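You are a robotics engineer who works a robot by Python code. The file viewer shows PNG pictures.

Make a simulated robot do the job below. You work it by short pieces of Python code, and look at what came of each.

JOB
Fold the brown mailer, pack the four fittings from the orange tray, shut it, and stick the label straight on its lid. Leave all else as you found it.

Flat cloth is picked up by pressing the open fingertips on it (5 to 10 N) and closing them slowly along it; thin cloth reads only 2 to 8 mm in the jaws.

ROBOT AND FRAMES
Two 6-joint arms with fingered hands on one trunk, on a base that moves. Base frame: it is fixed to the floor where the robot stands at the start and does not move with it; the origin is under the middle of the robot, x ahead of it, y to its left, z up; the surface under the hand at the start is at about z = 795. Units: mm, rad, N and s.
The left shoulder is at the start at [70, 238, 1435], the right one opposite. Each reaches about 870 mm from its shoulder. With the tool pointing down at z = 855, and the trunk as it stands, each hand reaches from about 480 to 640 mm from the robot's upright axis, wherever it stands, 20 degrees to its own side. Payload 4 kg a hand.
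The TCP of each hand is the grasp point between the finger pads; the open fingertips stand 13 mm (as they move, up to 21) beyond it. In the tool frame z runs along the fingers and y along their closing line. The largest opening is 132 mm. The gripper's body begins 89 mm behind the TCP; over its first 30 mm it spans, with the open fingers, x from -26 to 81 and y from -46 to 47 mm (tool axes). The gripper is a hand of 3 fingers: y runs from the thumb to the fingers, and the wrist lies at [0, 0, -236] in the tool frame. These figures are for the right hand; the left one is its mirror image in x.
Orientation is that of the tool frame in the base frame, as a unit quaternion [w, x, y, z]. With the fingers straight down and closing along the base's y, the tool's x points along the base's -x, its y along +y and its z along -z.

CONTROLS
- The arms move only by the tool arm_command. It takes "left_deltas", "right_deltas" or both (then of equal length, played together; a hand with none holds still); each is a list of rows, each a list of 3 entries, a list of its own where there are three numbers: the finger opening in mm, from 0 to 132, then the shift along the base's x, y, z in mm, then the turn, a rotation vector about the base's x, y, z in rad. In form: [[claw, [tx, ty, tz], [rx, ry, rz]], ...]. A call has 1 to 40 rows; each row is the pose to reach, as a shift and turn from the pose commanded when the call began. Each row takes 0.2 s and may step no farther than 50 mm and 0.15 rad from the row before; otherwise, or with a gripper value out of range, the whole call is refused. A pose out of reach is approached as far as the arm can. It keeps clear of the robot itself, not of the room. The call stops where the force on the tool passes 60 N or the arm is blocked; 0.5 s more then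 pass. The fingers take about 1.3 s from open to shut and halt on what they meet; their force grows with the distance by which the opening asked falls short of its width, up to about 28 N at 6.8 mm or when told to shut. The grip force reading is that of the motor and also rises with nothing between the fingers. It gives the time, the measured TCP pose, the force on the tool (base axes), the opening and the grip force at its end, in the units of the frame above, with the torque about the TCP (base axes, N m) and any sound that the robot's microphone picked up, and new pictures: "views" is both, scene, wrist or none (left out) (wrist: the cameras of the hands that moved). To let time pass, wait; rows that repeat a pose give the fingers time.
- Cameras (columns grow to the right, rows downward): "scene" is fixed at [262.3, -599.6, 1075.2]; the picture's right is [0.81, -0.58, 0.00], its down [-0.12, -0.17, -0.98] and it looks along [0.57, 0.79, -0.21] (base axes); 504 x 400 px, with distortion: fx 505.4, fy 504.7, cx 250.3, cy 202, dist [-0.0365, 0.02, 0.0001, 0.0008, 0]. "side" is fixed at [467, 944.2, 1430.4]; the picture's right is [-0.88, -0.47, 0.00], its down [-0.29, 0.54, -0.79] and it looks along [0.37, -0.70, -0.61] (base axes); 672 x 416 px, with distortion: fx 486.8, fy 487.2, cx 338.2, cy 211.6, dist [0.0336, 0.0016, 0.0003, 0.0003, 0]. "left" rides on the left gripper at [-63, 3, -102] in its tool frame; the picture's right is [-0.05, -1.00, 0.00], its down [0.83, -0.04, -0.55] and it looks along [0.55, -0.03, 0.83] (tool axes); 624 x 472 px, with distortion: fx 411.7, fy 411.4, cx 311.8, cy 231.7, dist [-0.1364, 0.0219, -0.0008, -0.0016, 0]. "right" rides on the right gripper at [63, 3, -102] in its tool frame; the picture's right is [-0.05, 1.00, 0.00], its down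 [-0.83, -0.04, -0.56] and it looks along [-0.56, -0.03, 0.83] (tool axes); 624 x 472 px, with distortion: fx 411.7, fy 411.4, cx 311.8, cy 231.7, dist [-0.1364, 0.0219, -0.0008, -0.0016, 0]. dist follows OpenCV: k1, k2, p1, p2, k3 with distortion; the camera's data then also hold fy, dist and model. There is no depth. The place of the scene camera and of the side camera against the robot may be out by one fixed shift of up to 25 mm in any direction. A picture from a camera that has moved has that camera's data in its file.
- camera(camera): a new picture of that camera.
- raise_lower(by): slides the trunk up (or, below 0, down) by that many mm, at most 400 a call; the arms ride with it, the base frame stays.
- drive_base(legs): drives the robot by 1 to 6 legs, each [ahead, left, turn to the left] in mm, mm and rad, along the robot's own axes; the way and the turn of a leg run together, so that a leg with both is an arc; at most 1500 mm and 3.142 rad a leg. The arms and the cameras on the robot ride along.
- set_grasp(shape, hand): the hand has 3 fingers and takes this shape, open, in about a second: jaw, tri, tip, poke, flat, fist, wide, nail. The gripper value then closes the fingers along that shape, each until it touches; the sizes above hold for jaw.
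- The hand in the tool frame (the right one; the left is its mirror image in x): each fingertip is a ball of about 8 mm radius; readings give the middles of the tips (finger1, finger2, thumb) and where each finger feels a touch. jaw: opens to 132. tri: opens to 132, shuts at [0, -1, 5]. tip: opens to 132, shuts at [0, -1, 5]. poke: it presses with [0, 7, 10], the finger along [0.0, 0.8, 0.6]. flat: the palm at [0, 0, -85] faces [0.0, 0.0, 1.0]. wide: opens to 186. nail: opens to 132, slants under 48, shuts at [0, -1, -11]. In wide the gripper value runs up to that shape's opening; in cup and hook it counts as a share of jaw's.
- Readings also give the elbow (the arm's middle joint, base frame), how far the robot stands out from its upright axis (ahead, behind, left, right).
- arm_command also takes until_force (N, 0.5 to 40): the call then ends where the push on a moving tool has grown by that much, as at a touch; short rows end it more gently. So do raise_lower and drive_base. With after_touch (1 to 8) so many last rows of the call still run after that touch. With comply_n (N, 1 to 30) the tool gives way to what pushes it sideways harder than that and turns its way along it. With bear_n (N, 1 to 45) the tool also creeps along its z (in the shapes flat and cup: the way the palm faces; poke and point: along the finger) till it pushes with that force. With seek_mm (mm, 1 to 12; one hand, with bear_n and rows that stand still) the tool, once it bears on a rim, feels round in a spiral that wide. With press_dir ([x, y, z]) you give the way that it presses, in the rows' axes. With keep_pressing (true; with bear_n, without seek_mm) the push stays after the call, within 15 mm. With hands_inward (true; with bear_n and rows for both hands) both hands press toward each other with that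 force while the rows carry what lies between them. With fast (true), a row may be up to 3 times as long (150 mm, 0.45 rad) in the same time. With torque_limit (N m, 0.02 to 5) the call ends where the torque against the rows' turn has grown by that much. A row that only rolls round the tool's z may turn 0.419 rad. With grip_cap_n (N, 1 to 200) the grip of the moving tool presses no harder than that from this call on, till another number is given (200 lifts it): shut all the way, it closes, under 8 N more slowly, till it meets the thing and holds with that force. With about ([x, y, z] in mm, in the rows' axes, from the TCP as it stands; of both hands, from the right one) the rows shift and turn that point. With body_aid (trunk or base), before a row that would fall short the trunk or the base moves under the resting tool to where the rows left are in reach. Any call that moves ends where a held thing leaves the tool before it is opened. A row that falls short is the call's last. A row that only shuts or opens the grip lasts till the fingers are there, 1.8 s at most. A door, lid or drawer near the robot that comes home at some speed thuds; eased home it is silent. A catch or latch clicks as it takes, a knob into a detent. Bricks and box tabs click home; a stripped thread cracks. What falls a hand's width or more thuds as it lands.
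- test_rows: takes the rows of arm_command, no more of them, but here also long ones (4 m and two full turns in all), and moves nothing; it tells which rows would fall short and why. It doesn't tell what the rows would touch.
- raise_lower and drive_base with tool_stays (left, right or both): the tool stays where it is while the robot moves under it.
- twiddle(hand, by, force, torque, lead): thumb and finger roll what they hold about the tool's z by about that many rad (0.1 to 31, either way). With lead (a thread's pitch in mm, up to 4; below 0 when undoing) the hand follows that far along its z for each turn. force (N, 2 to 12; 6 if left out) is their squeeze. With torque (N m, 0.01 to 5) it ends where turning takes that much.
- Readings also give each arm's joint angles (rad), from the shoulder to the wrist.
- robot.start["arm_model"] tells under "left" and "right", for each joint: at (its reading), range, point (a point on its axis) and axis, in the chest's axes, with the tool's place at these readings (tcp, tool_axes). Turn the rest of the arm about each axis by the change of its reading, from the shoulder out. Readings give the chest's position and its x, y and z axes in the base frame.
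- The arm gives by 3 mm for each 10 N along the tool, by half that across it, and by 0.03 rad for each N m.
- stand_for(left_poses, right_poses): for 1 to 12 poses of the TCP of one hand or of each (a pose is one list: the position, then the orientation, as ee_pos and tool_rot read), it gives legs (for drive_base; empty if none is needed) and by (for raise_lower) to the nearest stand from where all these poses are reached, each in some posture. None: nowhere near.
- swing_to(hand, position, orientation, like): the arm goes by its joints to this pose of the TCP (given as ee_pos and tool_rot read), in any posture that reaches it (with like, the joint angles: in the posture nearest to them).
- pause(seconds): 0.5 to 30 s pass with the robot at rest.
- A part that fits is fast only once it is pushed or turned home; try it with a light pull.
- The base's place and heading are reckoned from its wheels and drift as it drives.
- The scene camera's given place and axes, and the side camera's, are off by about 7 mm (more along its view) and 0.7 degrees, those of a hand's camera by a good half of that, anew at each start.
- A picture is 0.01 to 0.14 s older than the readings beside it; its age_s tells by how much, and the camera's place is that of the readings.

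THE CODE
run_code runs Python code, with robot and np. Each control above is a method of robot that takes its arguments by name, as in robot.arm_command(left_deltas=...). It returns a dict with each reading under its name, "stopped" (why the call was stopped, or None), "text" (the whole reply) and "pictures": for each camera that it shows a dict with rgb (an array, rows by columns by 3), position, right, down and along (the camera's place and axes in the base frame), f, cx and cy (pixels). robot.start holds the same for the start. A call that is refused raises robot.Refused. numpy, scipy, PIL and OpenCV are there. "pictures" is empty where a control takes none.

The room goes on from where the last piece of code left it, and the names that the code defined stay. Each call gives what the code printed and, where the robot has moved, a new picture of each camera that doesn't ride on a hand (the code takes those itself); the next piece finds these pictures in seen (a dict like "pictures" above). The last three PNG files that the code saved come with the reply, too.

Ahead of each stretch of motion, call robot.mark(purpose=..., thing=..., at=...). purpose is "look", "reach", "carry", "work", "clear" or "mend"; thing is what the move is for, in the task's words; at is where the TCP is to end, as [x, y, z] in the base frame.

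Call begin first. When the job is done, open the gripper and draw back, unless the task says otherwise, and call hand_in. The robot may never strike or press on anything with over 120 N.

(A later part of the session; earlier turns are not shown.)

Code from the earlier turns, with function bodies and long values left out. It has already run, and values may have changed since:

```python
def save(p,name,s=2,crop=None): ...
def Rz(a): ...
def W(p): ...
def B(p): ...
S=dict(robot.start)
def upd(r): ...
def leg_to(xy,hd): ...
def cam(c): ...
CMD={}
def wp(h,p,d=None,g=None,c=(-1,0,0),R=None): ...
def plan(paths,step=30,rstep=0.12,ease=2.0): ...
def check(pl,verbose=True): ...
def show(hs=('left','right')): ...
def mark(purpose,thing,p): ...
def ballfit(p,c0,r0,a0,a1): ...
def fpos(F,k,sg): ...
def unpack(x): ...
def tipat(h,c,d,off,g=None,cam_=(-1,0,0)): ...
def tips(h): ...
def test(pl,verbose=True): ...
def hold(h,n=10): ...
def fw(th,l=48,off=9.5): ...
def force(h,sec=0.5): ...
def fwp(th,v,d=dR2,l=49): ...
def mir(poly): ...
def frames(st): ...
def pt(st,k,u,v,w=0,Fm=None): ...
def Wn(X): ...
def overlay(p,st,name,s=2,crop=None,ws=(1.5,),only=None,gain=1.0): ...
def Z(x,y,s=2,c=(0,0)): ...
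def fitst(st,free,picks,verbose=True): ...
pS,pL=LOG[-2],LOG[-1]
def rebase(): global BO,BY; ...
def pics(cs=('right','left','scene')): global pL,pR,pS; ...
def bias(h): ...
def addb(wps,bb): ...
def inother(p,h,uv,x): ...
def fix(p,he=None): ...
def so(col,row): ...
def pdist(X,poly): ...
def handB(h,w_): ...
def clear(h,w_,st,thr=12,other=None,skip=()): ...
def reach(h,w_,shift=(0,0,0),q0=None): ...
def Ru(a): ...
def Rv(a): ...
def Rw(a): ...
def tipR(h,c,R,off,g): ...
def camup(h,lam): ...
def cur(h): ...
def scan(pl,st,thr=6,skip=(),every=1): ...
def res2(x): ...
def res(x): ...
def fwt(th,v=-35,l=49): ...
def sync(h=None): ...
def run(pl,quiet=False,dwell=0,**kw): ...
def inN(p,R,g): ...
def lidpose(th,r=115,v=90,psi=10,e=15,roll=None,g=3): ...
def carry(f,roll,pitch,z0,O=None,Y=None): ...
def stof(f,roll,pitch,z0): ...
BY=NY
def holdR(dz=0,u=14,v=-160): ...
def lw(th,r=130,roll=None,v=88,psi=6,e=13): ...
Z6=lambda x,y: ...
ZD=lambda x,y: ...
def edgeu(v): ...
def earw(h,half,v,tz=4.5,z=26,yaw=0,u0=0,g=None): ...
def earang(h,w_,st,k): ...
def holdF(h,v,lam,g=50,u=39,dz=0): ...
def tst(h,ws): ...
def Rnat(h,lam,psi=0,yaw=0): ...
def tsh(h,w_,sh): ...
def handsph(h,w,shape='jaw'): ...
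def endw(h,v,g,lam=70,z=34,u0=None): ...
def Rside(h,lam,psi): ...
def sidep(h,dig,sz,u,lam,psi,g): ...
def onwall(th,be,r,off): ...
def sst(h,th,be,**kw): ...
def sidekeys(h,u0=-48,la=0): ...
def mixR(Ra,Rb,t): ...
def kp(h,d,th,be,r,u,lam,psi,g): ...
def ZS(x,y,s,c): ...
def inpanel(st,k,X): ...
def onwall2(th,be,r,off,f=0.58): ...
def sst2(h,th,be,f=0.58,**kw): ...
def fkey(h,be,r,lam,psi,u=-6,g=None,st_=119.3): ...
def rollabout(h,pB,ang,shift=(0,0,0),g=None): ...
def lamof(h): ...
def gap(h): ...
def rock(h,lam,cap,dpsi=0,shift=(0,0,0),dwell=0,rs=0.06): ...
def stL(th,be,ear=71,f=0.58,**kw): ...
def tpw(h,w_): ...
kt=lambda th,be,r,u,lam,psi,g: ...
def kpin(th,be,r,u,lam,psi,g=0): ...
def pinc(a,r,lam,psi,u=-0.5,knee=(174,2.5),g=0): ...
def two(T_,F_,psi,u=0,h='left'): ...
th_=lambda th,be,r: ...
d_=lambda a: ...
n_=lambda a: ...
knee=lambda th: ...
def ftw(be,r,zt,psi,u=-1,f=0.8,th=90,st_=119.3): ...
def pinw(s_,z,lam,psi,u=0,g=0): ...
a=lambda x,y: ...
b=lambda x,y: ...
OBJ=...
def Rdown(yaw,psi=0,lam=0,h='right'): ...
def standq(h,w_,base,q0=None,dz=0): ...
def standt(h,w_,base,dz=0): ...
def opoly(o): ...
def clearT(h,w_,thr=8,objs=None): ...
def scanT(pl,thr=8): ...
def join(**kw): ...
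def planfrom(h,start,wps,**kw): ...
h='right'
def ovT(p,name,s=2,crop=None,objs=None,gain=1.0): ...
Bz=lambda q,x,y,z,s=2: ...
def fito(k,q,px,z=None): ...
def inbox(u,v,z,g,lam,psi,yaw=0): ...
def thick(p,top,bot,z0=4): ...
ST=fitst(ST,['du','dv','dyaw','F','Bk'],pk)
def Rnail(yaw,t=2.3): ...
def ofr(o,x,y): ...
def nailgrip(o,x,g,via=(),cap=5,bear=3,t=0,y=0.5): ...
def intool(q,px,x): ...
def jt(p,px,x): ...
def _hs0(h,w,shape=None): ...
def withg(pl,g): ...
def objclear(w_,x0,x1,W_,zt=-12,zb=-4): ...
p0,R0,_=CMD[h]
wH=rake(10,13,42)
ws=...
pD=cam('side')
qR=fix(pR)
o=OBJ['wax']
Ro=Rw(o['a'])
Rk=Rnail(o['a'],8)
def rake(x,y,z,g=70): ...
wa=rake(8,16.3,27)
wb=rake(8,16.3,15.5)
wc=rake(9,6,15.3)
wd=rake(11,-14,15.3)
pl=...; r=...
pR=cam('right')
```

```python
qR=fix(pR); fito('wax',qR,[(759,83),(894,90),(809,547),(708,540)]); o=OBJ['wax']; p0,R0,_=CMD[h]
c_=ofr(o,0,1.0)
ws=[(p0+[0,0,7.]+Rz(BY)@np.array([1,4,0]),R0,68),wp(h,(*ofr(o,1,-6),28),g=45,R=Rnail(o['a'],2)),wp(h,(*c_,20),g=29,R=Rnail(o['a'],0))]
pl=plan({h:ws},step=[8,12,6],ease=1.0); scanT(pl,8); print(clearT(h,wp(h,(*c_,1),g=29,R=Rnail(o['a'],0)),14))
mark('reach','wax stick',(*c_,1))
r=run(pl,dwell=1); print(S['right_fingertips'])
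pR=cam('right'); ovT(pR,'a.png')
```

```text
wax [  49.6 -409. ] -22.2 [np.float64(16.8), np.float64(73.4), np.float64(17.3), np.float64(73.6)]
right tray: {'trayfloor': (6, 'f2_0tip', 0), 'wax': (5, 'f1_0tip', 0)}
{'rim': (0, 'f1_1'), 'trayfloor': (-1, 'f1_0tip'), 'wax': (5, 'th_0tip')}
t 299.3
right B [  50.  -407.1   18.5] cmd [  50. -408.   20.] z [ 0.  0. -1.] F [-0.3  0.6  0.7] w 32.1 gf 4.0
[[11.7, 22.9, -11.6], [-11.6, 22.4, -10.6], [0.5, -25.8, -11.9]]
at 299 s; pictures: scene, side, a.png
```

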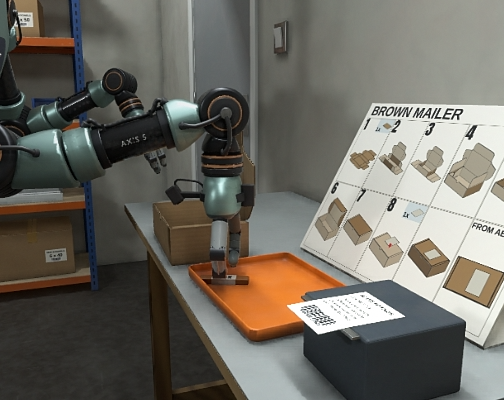

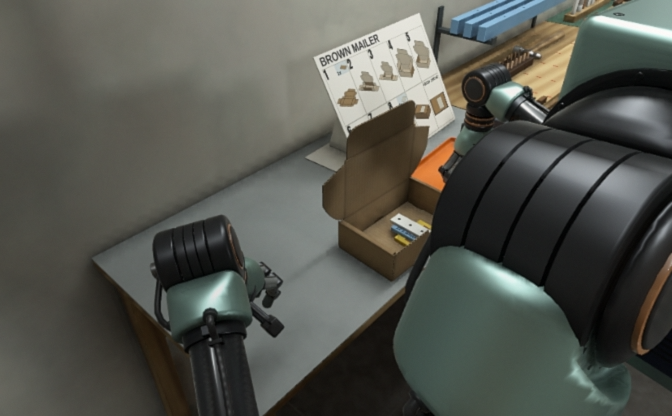

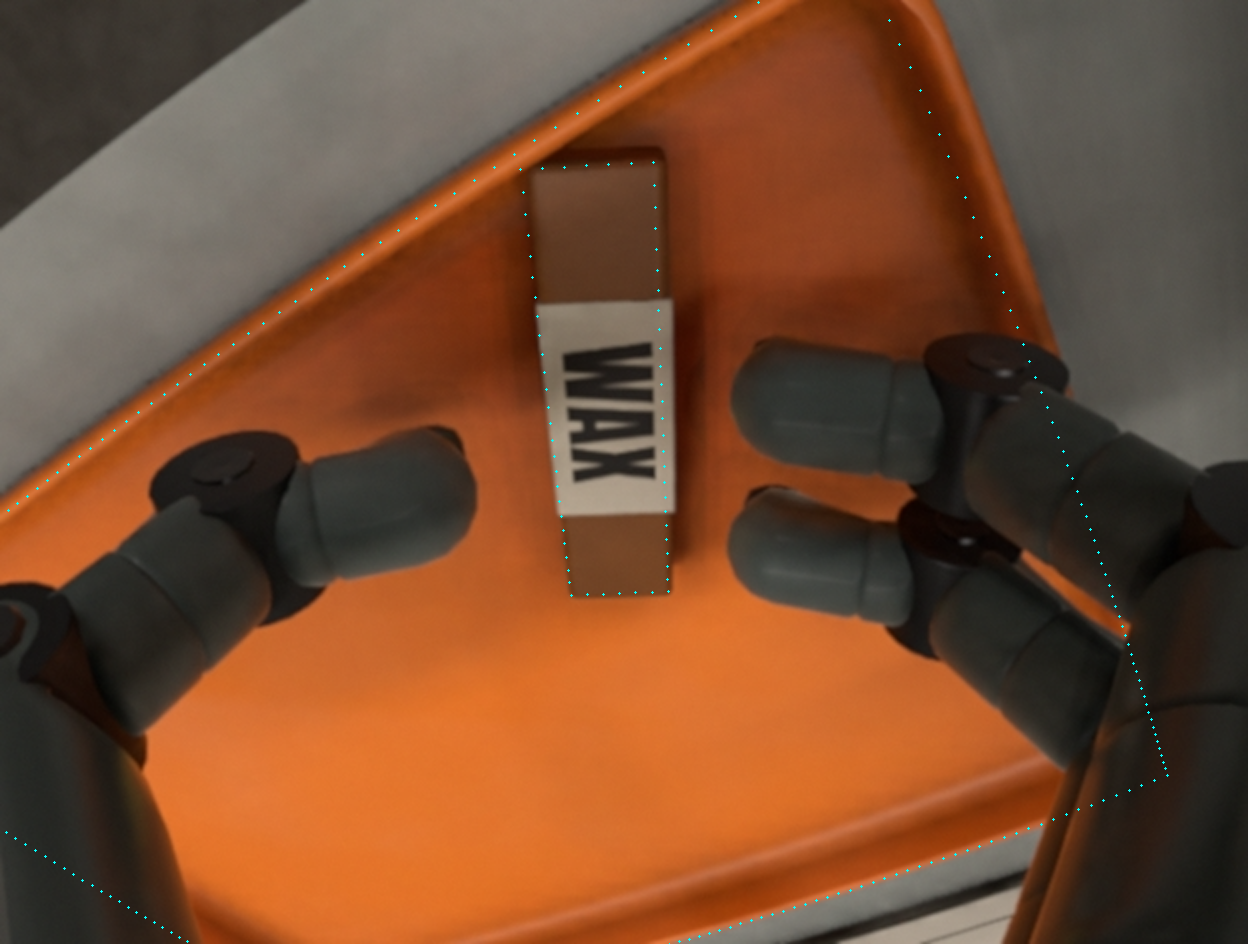

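```python
ok=nailgrip(o,1,29,y=1.8,bear=4)
if ok:
    mark('carry','wax stick',B(CMD[h][0])+[0,0,28])
    d=Rz(BY)@np.array([3.,0,0])
    r=upd(robot.arm_command(right_deltas=[[0,(d*k+[0,0,z]).tolist(),[0,0,0]] for z,k in ((3,0),(8,0.3),(15,0.7),(22,1),(28,1))])); sync(h)
    print(r['stopped'],r.get('right_touch')); show([h]); print(S['right_fingertips'])
pR=cam('right'); save(pR,'a.png',2)
```

```text
None [None, None, [-0.6, -24.3, -3.7]]
right B [  51.2 -407.7    0.8] cmd [  51.2 -407.7    0.8] z [-0.  0. -1.] F [-0.7  0.2  1.3] w 29.8 gf 0.1
[[-10.5, 24.0, 11.6], [12.7, 24.2, 11.4], [1.1, -21.7, 12.6]]
None [[11.8, 12.3, -6.6], [-10.4, 9.2, -8.8], [0.1, -10.9, -11.9]]
right B [ 5.100e+01 -4.067e+02 -4.000e-01] cmd [  50.8 -406.9   -1.4] z [ 0.  0. -1.] F [0.9 1.3 3.3] w 15.6 gf 5.0
[[12.6, 13.7, -11.3], [-12.1, 14.8, -11.5], [0.4, -16.8, -12.8]]
None [[11.7, 9.0, -10.8], [-10.5, 7.4, -11.9], [0.3, -10.1, -12.5]]
right B [  52.2 -408.2   26.1] cmd [  52.2 -408.2   26.1] z [-0. -0. -1.] F [-0.5  0.9 -0.6] w 15.4 gf 5.0
[[12.6, 15.2, -11.5], [-12.1, 14.8, -11.5], [0.4, -16.8, -12.8]]
at 305 s; pictures: scene, side, a.png
```

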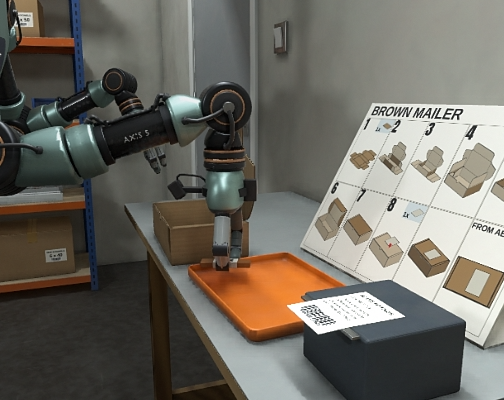

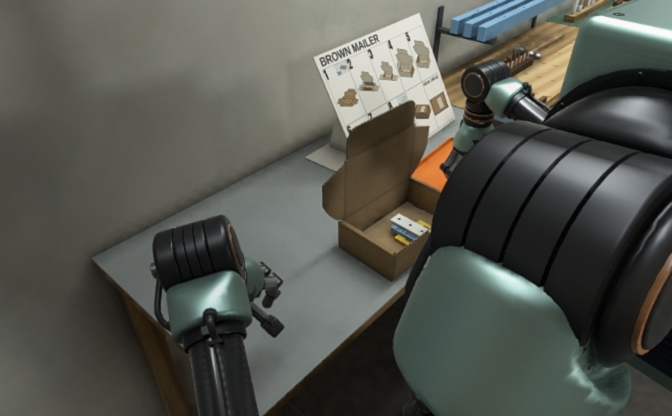

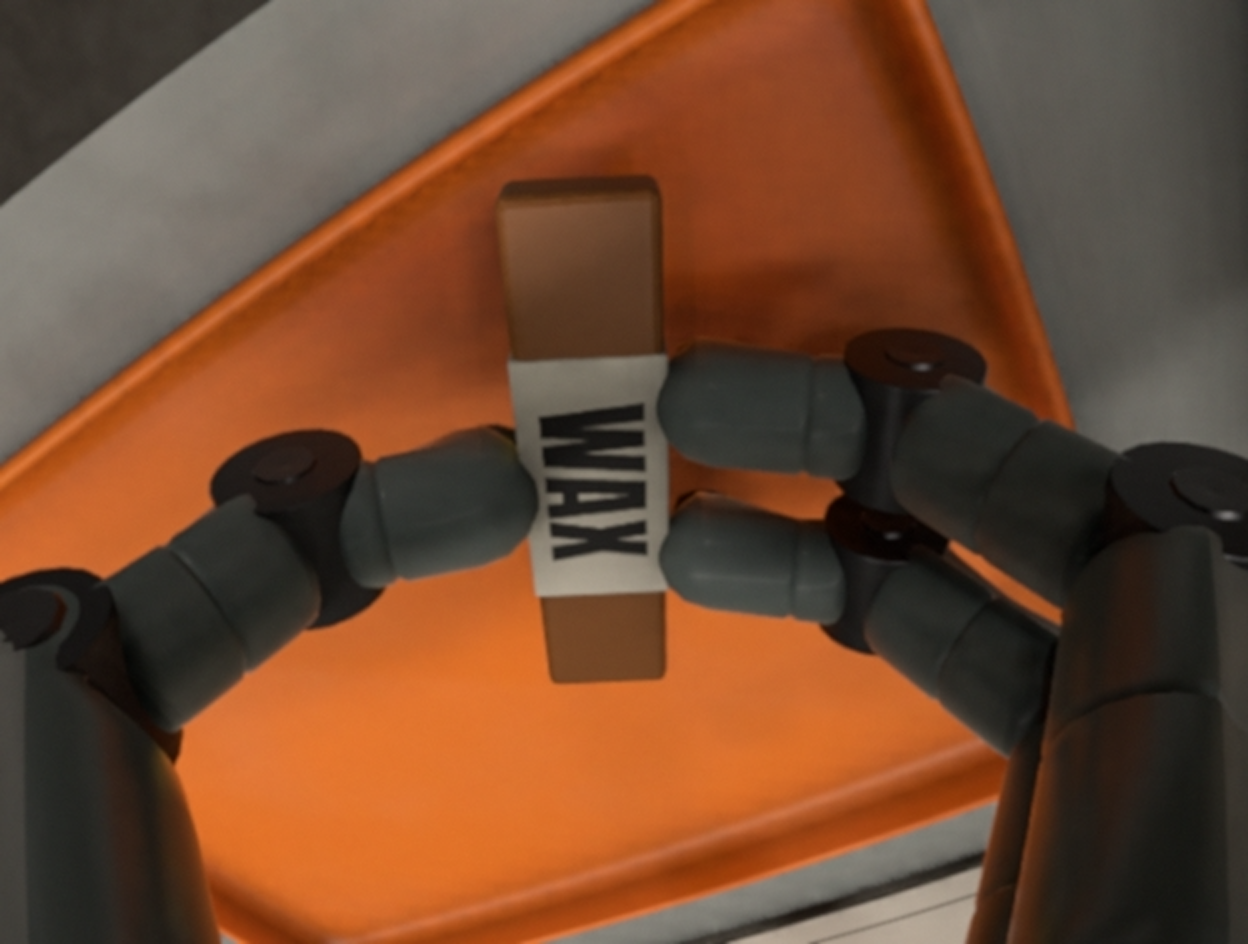

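```python
OBJ.clear()
ws=[wp(h,(48,-392,66),g=0,R=Rdown(-15,7,2)),inbox(-18,-140,88,0,8,12,-4),inbox(-16,-50,88,0,13,14),inbox(-14,-14,68,0,15,9),inbox(-13,-11.5,46,0,14,5),inbox(-13,-11.5,28.5,0,13.2,3)]
pl=plan({h:ws},step=[22,30,30,22,16,10],rstep=0.11,ease=2); check(pl); scan(withg(pl,16),ST,16); print(min(objclear(w_,39,-36,18) for w_ in pl[h]))
mark('carry','wax stick',B(ws[-1][0]))
r=run(pl); print(r.get('right_touch'))
pR=cam('right'); overlay(pR,ST,'a.png',2,only=('floor','F','Bk','iL','iR'))
```

```text
right rows 15 min margin 0.08 at 9, err 0.0, max dq 0.11 q [ 0.24 -0.13  0.    1.69  0.11 -1.89 -1.6 ]
right clear: {'iR': (16, 'th_2', 13)}
(13, 'F')
stopped: None {'right_touch': [[11.8, 8.0, -10.9], [-11.2, 7.9, -11.1], [2.2, -11.8, -9.6]]}
t 307.9
right B [  47.5 -198.7   29.6] cmd [  45.5 -199.7   28.5] z [ 0.05  0.23 -0.97] F [0.2 0.1 2.5] w 15.0 gf 5.2
[[11.8, 8.0, -10.9], [-11.2, 7.9, -11.1], [2.2, -11.8, -9.6]]
at 308 s; pictures: scene, side, a.png
```

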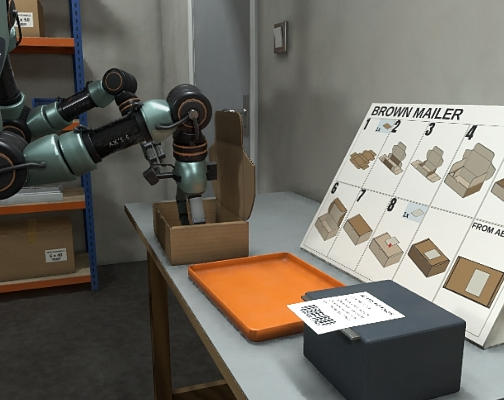

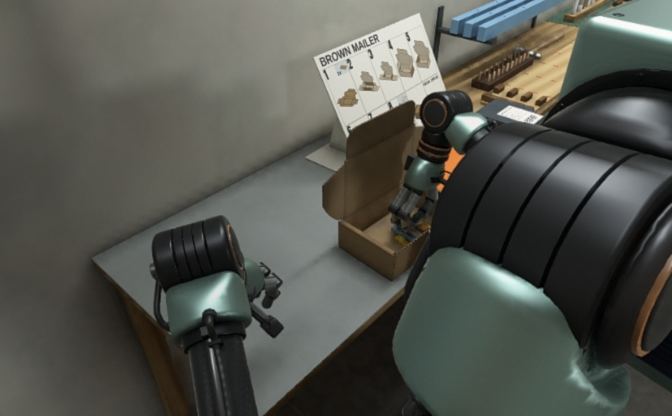

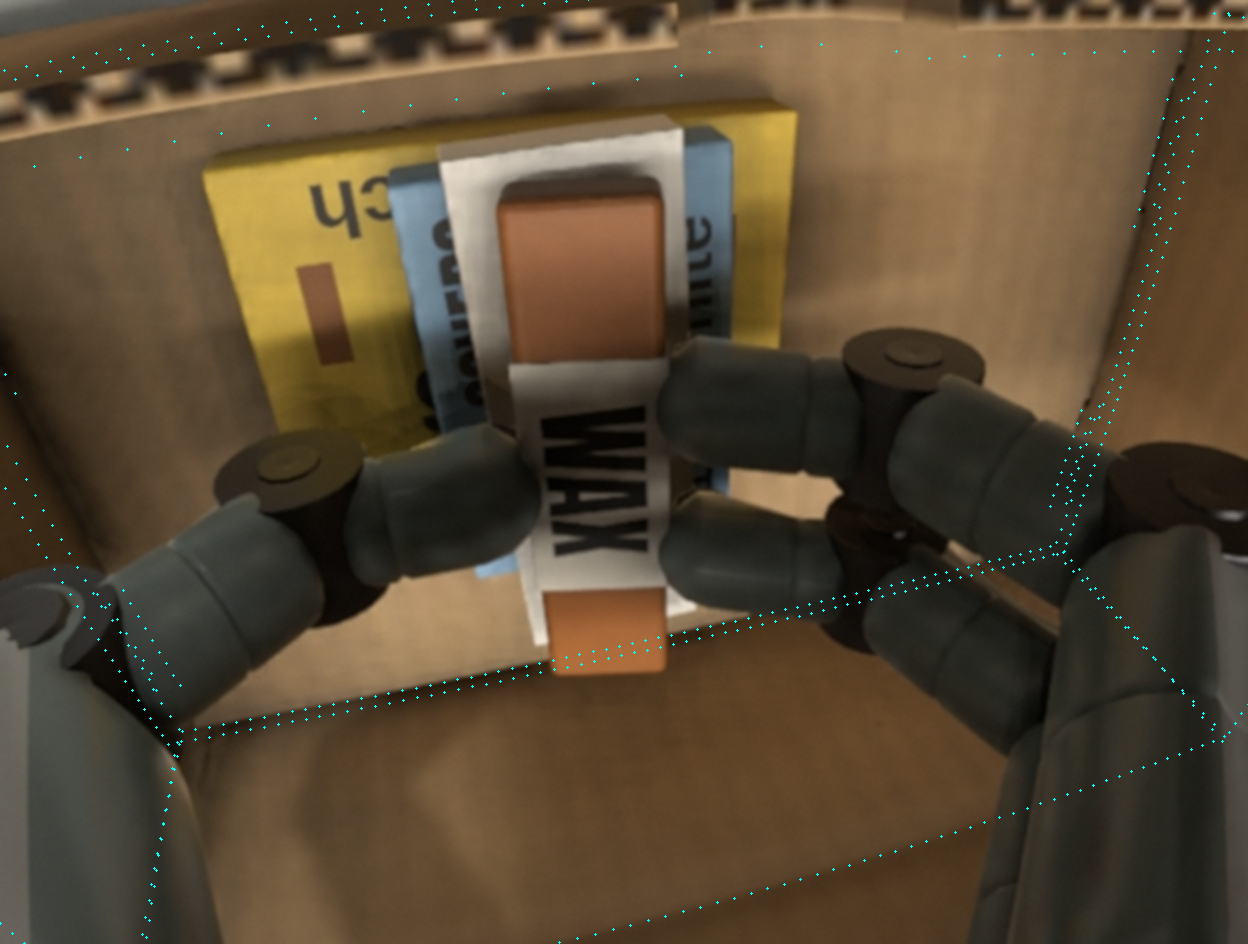

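```python
ST.update(du=57.5,dv=-188.8,dyaw=-0.3,F=89.5,Bk=90.5,lid=0,flap=0,wL=0,wR=0)
def stC(eps,w,phi=0,**kw):
    s=dict(ST); s.update(lid=180-ST['Bk']-eps,wL=w,wR=w,flap=phi); s.update(kw); return s
def wingw(h,st,tau,g,eta=56,a=90,d=35,back=0):
    sg=1 if h=='left' else -1; R,t=frames(st)['wL' if sg>0 else 'wR']; e,ta=np.radians([eta,tau])
    o_=np.array([np.sin(e),sg*np.cos(e),0]); w_=np.array([0,0,1.])
    z=-np.cos(ta)*o_-np.sin(ta)*w_; y=-np.cos(ta)*w_+np.sin(ta)*o_; Rt=R@np.array([np.cross(y,z),y,z]).T
    c=R@(np.array([128.8+a,sg*(96.5+d),0])+back*o_)+t
    return tipR(h,c,Rt,(0,0,4.3),g)
KW=[(89.5,0,20,36,38),(89.5,0,20,3,0),(89.5,35,10,3,0),(89.5,70,-8,3,0),(89.5,97,-22,3,0),(66,97,-22,3,0),(44,97,-22,3,0)]
S['right_shape']='jaw'
for base,dz in [((-481,-188.8,-0.3),145),((-440,-188.8,-0.3),145),((-481,-188.8,-0.3),60)]:
    print(base,dz)
    for hh in('right','left'):
        q=[0.3,0.3,0,1.2,1.0,-1.3,0 if hh=='right' else 0]; out=[]
        for eps,w,tau,g,bk in KW:
            w_=wingw(hh,stC(eps,w),tau,g,back=bk); q,e,m=standq(hh,w_,base,q,dz); out.append((q[1],q[3],q[5],q[6],e,standt(hh,w_,base,dz)))
        print(' ',hh,out)
for eps,w,tau,g,bk in KW:
    s=stC(eps,w); print((eps,w),clear('right',wingw('right',s,tau,g,back=bk),s,10,wingw('left',s,tau,g,back=bk)))
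S['right_shape']='nail'
```

```text
(-481, -188.8, -0.3) 145
  right [(0.09, 1.44, -1.41, 0.11, 0, 'ok'), (0.04, 1.36, -1.33, 0.06, 0, 'ok'), (-0.1, 1.59, -1.28, 0.64, 0, 'ok'), (-0.17, 1.64, -1.27, 1.15, 0, 'ok'), (-0.24, 1.68, -1.14, 1.49, 0, 'BODY'), (-0.24, 1.68, -0.53, 1.01, 0, 'BODY'), (-0.18, 1.31, -0.44, -0.84, 0, 'ok')]
  left [(0.12, 1.44, -1.41, 0.11, 0, 'ok'), (0.06, 1.36, -1.33, 0.06, 0, 'ok'), (-0.07, 1.59, -1.28, 0.65, 0, 'ok'), (-0.15, 1.65, -1.28, 1.15, 0, 'ok'), (-0.21, 1.69, -1.14, 1.5, 0, 'BODY'), (-0.21, 1.69, -0.53, 1.03, 0, 'BODY'), (-0.16, 1.31, -0.44, -0.83, 0, 'ok')]
(-440, -188.8, -0.3) 145
  right [(0.11, 1.62, -1.44, 0.15, 0, 'ok'), (0.04, 1.54, -1.37, 0.09, 0, 'ok'), (-0.11, 1.74, -1.31, 0.64, 0, 'ok'), (-0.2, 1.79, -1.3, 1.12, 0, 'BODY'), (-0.28, 1.82, -1.15, 1.45, 0, 'BODY'), (-0.27, 1.78, -0.52, 0.93, 0, 'BODY'), (-0.19, 1.39, -0.47, -0.86, 0, 'ok')]
  left [(0.14, 1.62, -1.43, 0.15, 0, 'ok'), (0.07, 1.54, -1.36, 0.09, 0, 'ok'), (-0.08, 1.75, -1.31, 0.64, 0, 'ok'), (-0.17, 1.8, -1.3, 1.13, 0, 'ok'), (-0.25, 1.83, -1.16, 1.46, 0, 'BODY'), (-0.24, 1.79, -0.52, 0.95, 0, 'BODY'), (-0.17, 1.4, -0.47, -0.85, 0, 'ok')]
(-481, -188.8, -0.3) 60
  right [(0.11, 1.62, -1.61, 0.25, 0, 'ok'), (0.04, 1.57, -1.54, 0.2, 0, 'ok'), (-0.12, 1.78, -1.52, 0.71, 0, 'ok'), (-0.22, 1.84, -1.52, 1.19, 0, 'BODY'), (-0.31, 1.88, -1.39, 1.52, 0, 'BODY'), (-0.34, 1.96, -0.78, 1.13, 0, 'BODY'), (-0.25, 1.69, -0.36, -0.17, 0, 'BODY')]
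  left [(0.14, 1.62, -1.6, 0.25, 0, 'ok'), (0.07, 1.57, -1.53, 0.21, 0, 'ok'), (-0.08, 1.78, -1.53, 0.72, 0, 'ok'), (-0.18, 1.84, -1.53, 1.2, 0, 'BODY'), (-0.27, 1.89, -1.4, 1.53, 0, 'BODY'), (-0.3, 1.97, -0.78, 1.15, 0, 'BODY'), (-0.22, 1.7, -0.35, -0.15, 0, 'BODY')]
(89.5, 0) {}
(89.5, 0) {'wR': (-1, 'th_0tip')}
(89.5, 35) {'wR': (-1, 'th_0tip')}
(89.5, 70) {'wR': (-1, 'th_0tip')}
(89.5, 97) {'wR': (-2, 'th_0')}
(66, 97) {'wR': (-2, 'th_0')}
(44, 97) {'wR': (-2, 'th_0')}
at 308 s; pictures: scene, side
```

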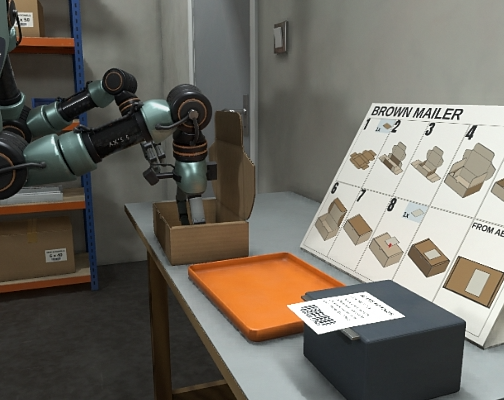

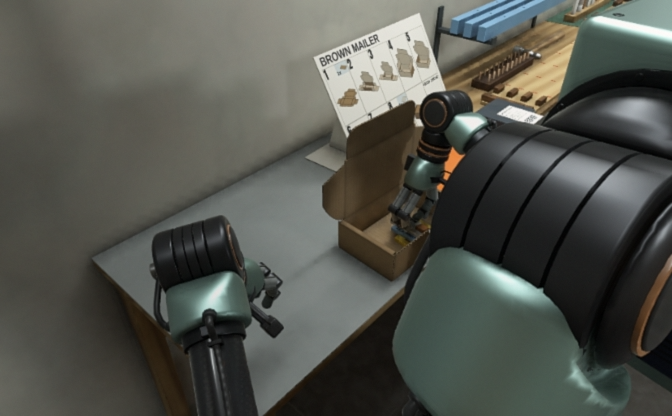

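```python
S['right_shape']='jaw'
KW=[(89.5,0,20,36,38),(89.5,0,20,3,0),(89.5,35,6,3,0),(89.5,70,-13,3,0),(89.5,96,-26,3,0),(78,96,-26,3,0),(66,96,-26,3,0),(55,96,-26,3,0),(44,96,-26,3,0)]
for base,dz,eta in [((-545,-186,-0.3),145,56),((-580,-186,-0.3),100,56),((-520,-186,-0.3),200,56),((-545,-186,-0.3),145,64),((-600,-186,-0.3),0,56)]:
    print(base,dz,eta)
    for hh in('right','left'):
        q=[0.3,0.3,0,1.2,1.0,-1.3,0]; out=[]
        for eps,w,tau,g,bk in KW:
            w_=wingw(hh,stC(eps,w),tau,g,back=bk,eta=eta); q,e,m=standq(hh,w_,base,q,dz); out.append('%.2f %.1f %.1f %.1f %s'%(q[1],q[3],q[5],q[6],standt(hh,w_,base,dz) if hh=='right' else ''))
        print(' ',hh[0],' | '.join(out))
for eps,w,tau,g,bk in KW[4:]:
    s=stC(eps,w); print((eps,w),clear('right',wingw('right',s,tau,g,back=bk),s,10,wingw('left',s,tau,g,back=bk)))
S['right_shape']='nail'
for phi in (40,55,65,75,85): print(phi,clear('left',wingw('left',stC(44,96),-26,3),stC(44,96,phi),20).get('flap'))
```

```text
(-545, -186, -0.3) 145 56
  r 0.08 1.1 -1.3 0.0 ok | 0.03 1.0 -1.2 -0.0 ok | -0.04 1.2 -1.2 0.6 ok | -0.08 1.3 -1.2 1.1 ok | -0.14 1.4 -1.1 1.5 ok | -0.15 1.5 -0.8 1.3 ok | -0.14 1.5 -0.6 1.0 ok | -0.13 1.3 -0.4 0.2 ok | -0.11 1.1 -0.5 -0.7 ok
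  l 0.09 1.1 -1.3 0.0  | 0.04 1.0 -1.2 -0.0  | -0.03 1.2 -1.2 0.6  | -0.07 1.3 -1.2 1.1  | -0.13 1.4 -1.1 1.5  | -0.14 1.5 -0.8 1.3  | -0.13 1.5 -0.6 1.0  | -0.12 1.4 -0.4 0.2  | -0.10 1.1 -0.5 -0.7 
(-580, -186, -0.3) 100 56
  r 0.07 1.0 -1.4 0.0 ok | 0.03 0.9 -1.3 0.0 ok | -0.04 1.2 -1.3 0.6 ok | -0.08 1.3 -1.3 1.2 ok | -0.13 1.4 -1.2 1.5 ok | -0.15 1.5 -0.9 1.4 ok | -0.15 1.5 -0.7 1.1 ok | -0.14 1.4 -0.4 0.6 ok | -0.12 1.2 -0.4 -0.4 ok
  l 0.09 1.0 -1.4 0.0  | 0.04 0.9 -1.3 -0.0  | -0.03 1.2 -1.3 0.6  | -0.07 1.3 -1.3 1.2  | -0.12 1.4 -1.2 1.5  | -0.13 1.5 -0.9 1.4  | -0.14 1.5 -0.7 1.1  | -0.13 1.4 -0.4 0.6  | -0.11 1.2 -0.4 -0.4 
(-520, -186, -0.3) 200 56
  r 0.08 1.1 -1.2 -0.1 ok | 0.03 0.9 -1.1 -0.1 ok | -0.04 1.2 -1.1 0.6 ok | -0.08 1.3 -1.1 1.1 ok | -0.13 1.3 -0.9 1.4 ok | -0.13 1.4 -0.7 1.2 ok | -0.13 1.3 -0.4 0.7 ok | -0.11 1.1 -0.4 -0.3 ok | -0.10 0.8 -0.7 -1.0 ok
  l 0.09 1.1 -1.2 -0.1  | 0.04 0.9 -1.1 -0.1  | -0.03 1.2 -1.1 0.6  | -0.07 1.3 -1.1 1.1  | -0.12 1.3 -0.9 1.4  | -0.12 1.4 -0.7 1.2  | -0.12 1.3 -0.4 0.7  | -0.11 1.1 -0.4 -0.3  | -0.09 0.8 -0.7 -1.0 
(-545, -186, -0.3) 145 64
  r 0.01 1.2 -1.4 0.1 ok | -0.02 1.1 -1.3 0.0 ok | -0.09 1.2 -1.3 0.7 ok | -0.10 1.2 -1.4 1.2 ok | -0.12 1.3 -1.2 1.6 BODY | -0.14 1.5 -1.0 1.4 ok | -0.14 1.5 -0.7 1.2 ok | -0.13 1.4 -0.5 0.8 ok | -0.12 1.2 -0.4 -0.2 ok
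  l 0.03 1.2 -1.4 0.1  | -0.01 1.1 -1.3 0.0  | -0.08 1.2 -1.3 0.7  | -0.09 1.2 -1.4 1.2  | -0.11 1.3 -1.2 1.6  | -0.13 1.5 -1.0 1.4  | -0.13 1.5 -0.7 1.2  | -0.12 1.4 -0.5 0.8  | -0.11 1.2 -0.4 -0.2 
(-600, -186, -0.3) 0 56
  r 0.08 1.0 -1.5 0.1 ok | 0.03 1.0 -1.4 0.1 ok | -0.04 1.2 -1.5 0.7 ok | -0.09 1.4 -1.5 1.2 ok | -0.15 1.5 -1.4 1.6 ok | -0.17 1.6 -1.2 1.5 ok | -0.18 1.7 -0.9 1.3 ok | -0.18 1.7 -0.6 1.0 ok | -0.16 1.6 -0.4 0.5 ok
  l 0.09 1.0 -1.5 0.1  | 0.04 1.0 -1.4 0.1  | -0.03 1.2 -1.5 0.7  | -0.07 1.4 -1.5 1.2  | -0.13 1.5 -1.4 1.6  | -0.15 1.6 -1.2 1.5  | -0.16 1.7 -0.9 1.3  | -0.16 1.7 -0.6 1.0  | -0.14 1.6 -0.4 0.5 
(89.5, 96) {'wR': (-3, 'th_0')}
(78, 96) {'wR': (-3, 'th_0')}
(66, 96) {'wR': (-3, 'th_0')}
(55, 96) {'wR': (-3, 'th_0')}
(44, 96) {'wR': (-3, 'th_0')}
40 None
55 (16, 'th_2')
65 (7, 'th_2')
75 (1, 'th_2')
85 (-4, 'th_1')
at 308 s; pictures: scene, side
```

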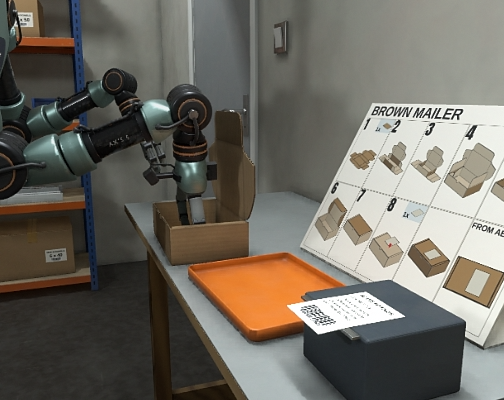

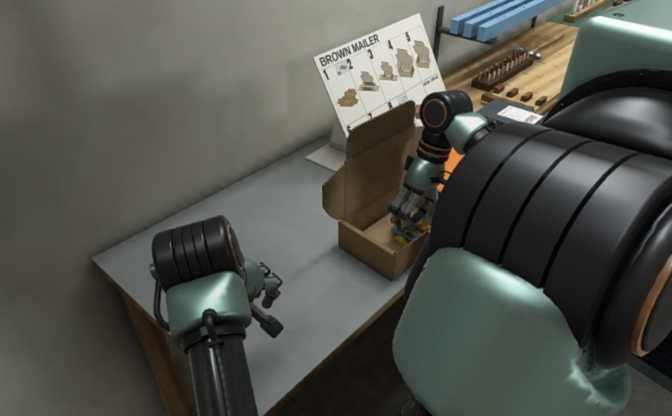

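```python
p0,R0,_=CMD[h]
mark('clear','wax stick',B(p0)+[0,0,100])
r=run({h:[(p0+[0,0,0.7],R0,25),(p0+[0,0,2.],R0,25),(p0+[0,0,6.],R0,25)]},quiet=True)
r=upd(robot.raise_lower(by=100)); sync(); print(r['stopped']); show()
pR=cam('right'); save(pR,'a.png',2)
leg=leg_to(W((-585,-186.5,0)),BY+np.radians(-0.3)); print(np.round(leg,3))
mark('reach','lid wings of the brown mailer',(-120,-345,135))
r=upd(robot.drive_base(legs=[leg])); sync(); print(r['stopped'],S['robot x, y, heading'],B(np.r_[S['robot x, y, heading'][:2],0])); show()
pics(); pD=cam('side'); overlay(pL,ST,'b.png',2); overlay(pD,ST,'c.png',s=5,crop=(300,90,490,300))
```

```text
None
left B [ 39.6 190.7 204.2] cmd [ 39.6 190.7 204.2] z [ 0.32 -0.36 -0.88] F [-0.5  0.  -0.2] w 35.3 gf 0.0
right B [  47.1 -199.5  135.2] cmd [  47.1 -199.5  135.2] z [ 0.05  0.23 -0.97] F [-0.4 -0.  -0.3] w 24.7 gf 0.1
[-1.53092e+02 -1.89031e+02  9.60000e-02]
None [91.1, 398.0, -0.292] [-588.05135006 -190.10288787 -795.2       ]
left B [-149.7   52.6  205.2] cmd [-149.7   52.6  205.2] z [ 0.36 -0.32 -0.88] F [ 0.1  0.3 -0.1] w 35.3 gf 0.1
right B [-102.1 -334.2  135.9] cmd [-102.1 -334.2  135.9] z [ 0.03  0.23 -0.97] F [ 0.2 -0.7 -0.6] w 24.7 gf 0.1
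at 314 s; pictures: scene, side, a.png, b.png, c.png
```

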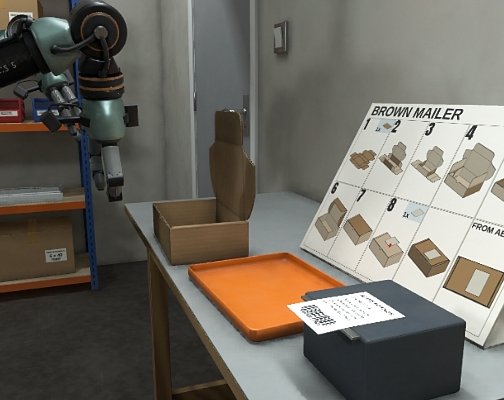

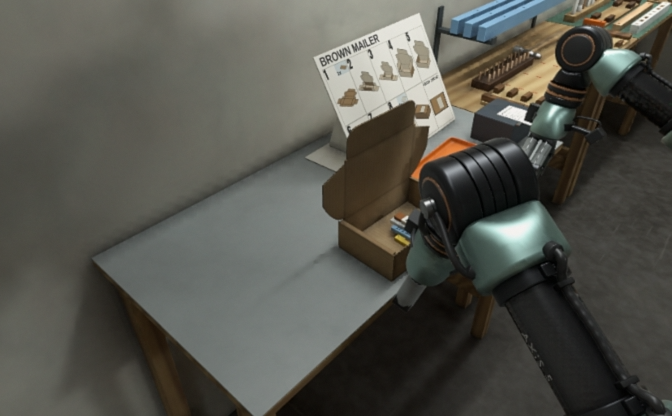

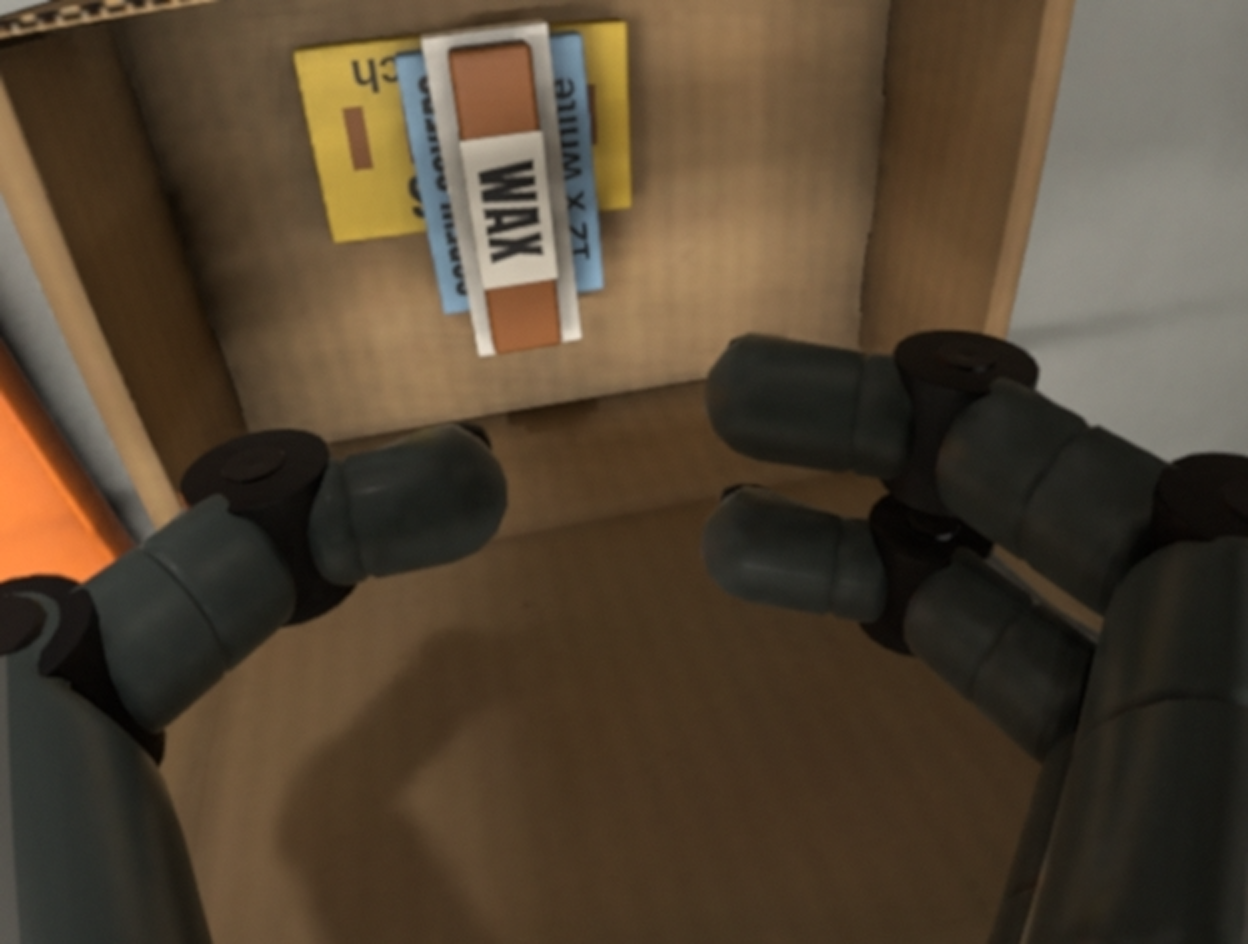

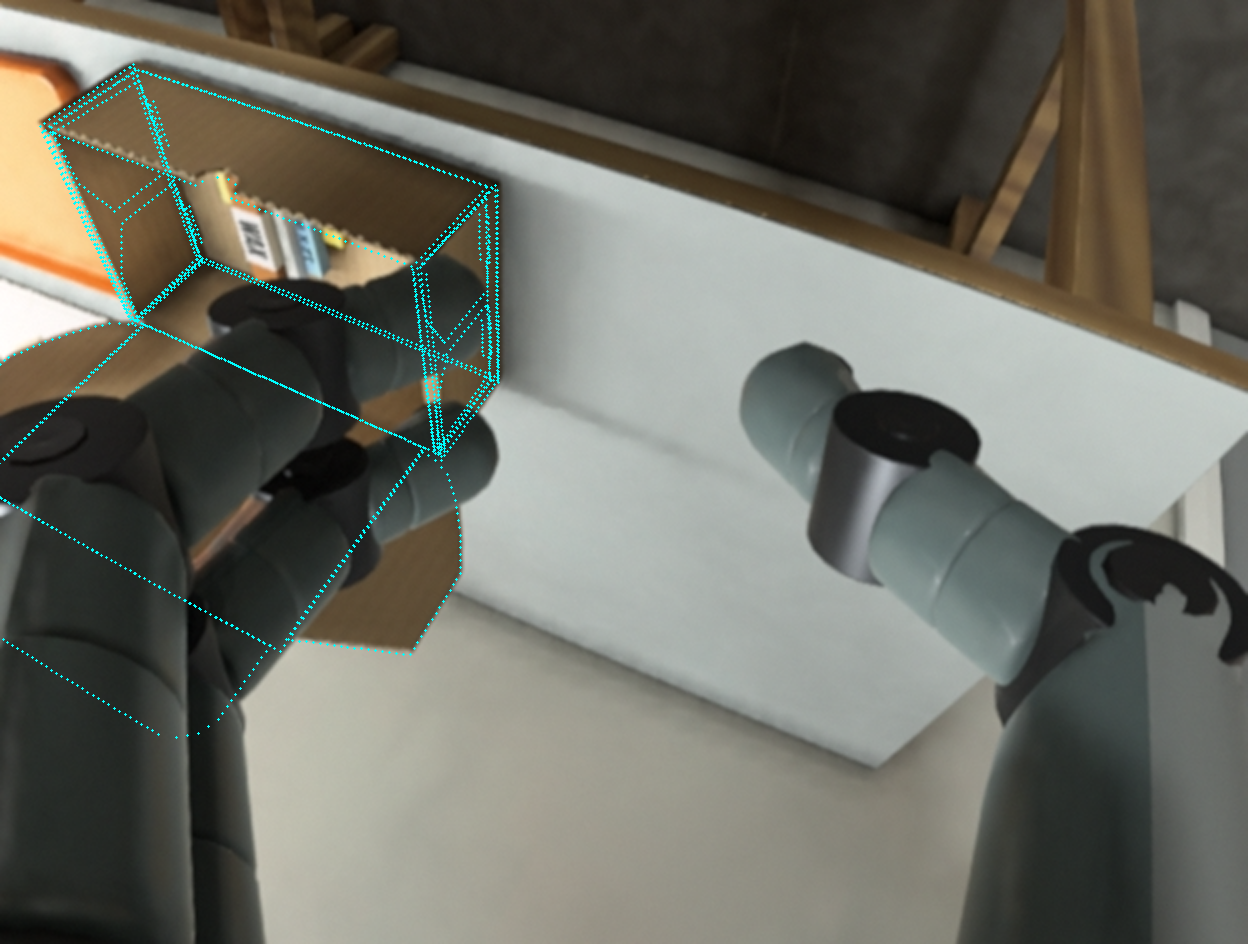

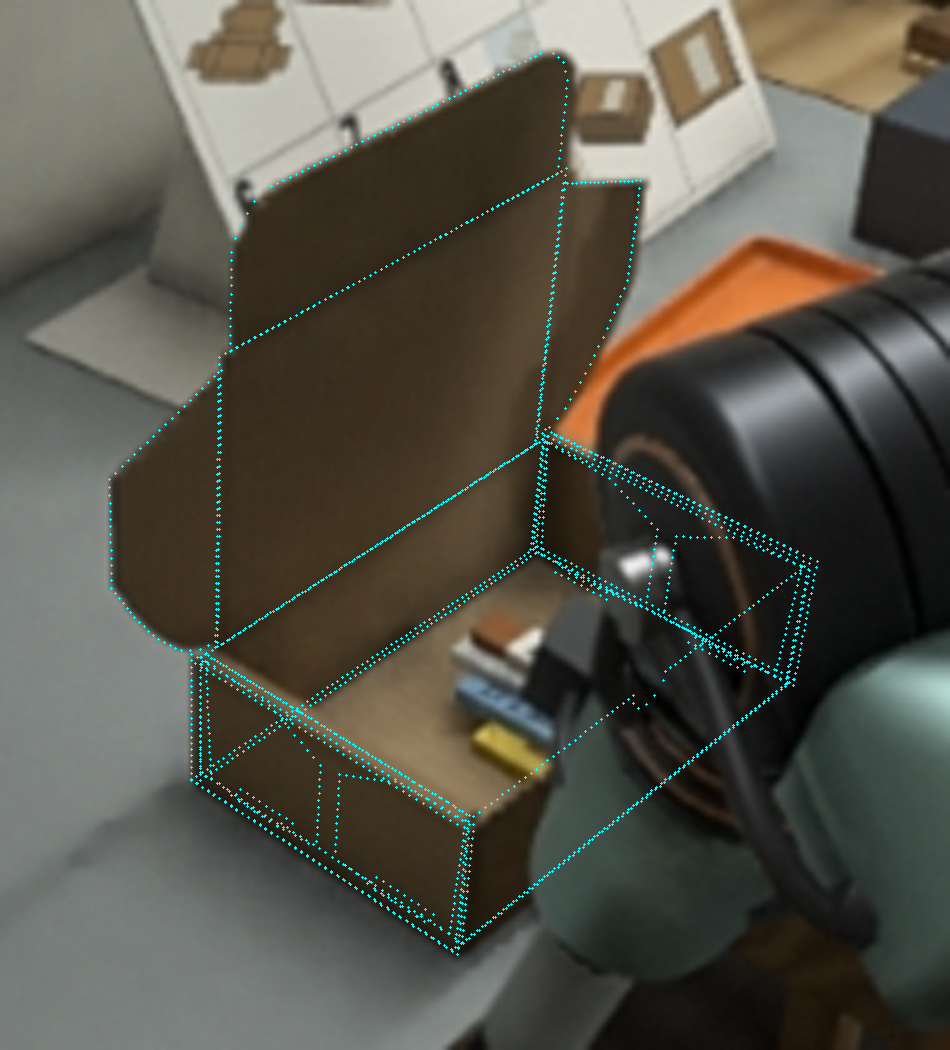

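```python
mark('reach','lid wings of the brown mailer',B(CMD['right'][0]))
r=upd(robot.set_grasp(shape='jaw',hand='right')); CMD['right'][2]=132; sync()
s0=stC(89.5,0)
pre={hh:wingw(hh,s0,20,40,back=42) for hh in('left','right')}
for hh in pre: print(hh,B(pre[hh][0]).round(),Rz(BY).T@pre[hh][1][:,2])
def via(hh,p,t,g): return wp(hh,p,g=g,R=mixR(Rz(BY).T@CMD[hh][1],Rz(BY).T@pre[hh][1],t))
pl=plan({'left':[via('left',(30,5,225),0.65,38),pre['left']],'right':[via('right',(25,-372,205),0.65,60),pre['right']]},step=34,rstep=0.13,ease=2); check(pl); scan(pl,s0,20); print(test(pl))
```

```text
left [122. -32. 192.] [ 0.34604932 -0.52728857 -0.77602617]
right [ 120. -346.  192.] [ 0.351552    0.52363591 -0.77602617]
left rows 16 min margin 0.30 at 5, err 0.0, max dq 0.13 q [ 0.76  0.09  0.    0.94  0.66 -1.35  0.02]
right rows 16 min margin 0.06 at 2, err 0.0, max dq 0.15 q [ 0.76  0.08  0.    0.95  0.64 -1.35  0.04]
left clear: {'wL': (19, 'th_0tip', 15)}
right clear: {'wR': (19, 'th_0tip', 15)}
True
at 315 s; pictures: scene, side
```

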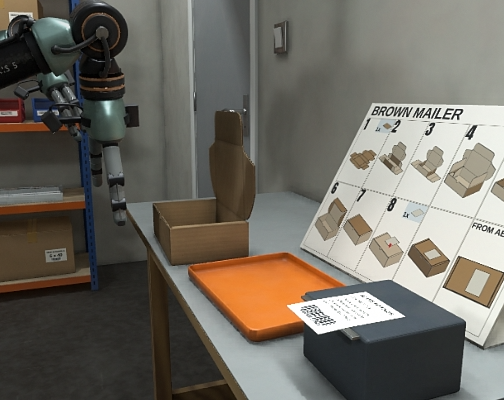

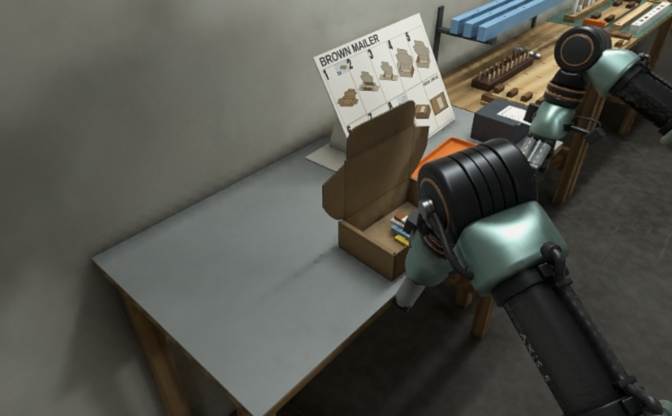

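```python
mark('reach','lid wings of the brown mailer',B(pre['right'][0]))
r=run(pl)
pics(); pD=cam('side'); overlay(pL,s0,'a.png',2); overlay(pR,s0,'b.png',2)
```

```text
t 318.4
left B [121.3 -32.1 192.4] cmd [121.7 -31.9 191.9] z [ 0.34 -0.53 -0.78] F [ 0.2 -0.6 -0.5] w 39.0 gf 0.0
right B [ 120.4 -345.8  192.4] cmd [ 120.  -346.4  191.9] z [ 0.35  0.53 -0.78] F [-0.2 -0.3  0.4] w 41.9 gf 0.0
at 318 s; pictures: scene, side, a.png, b.png
```

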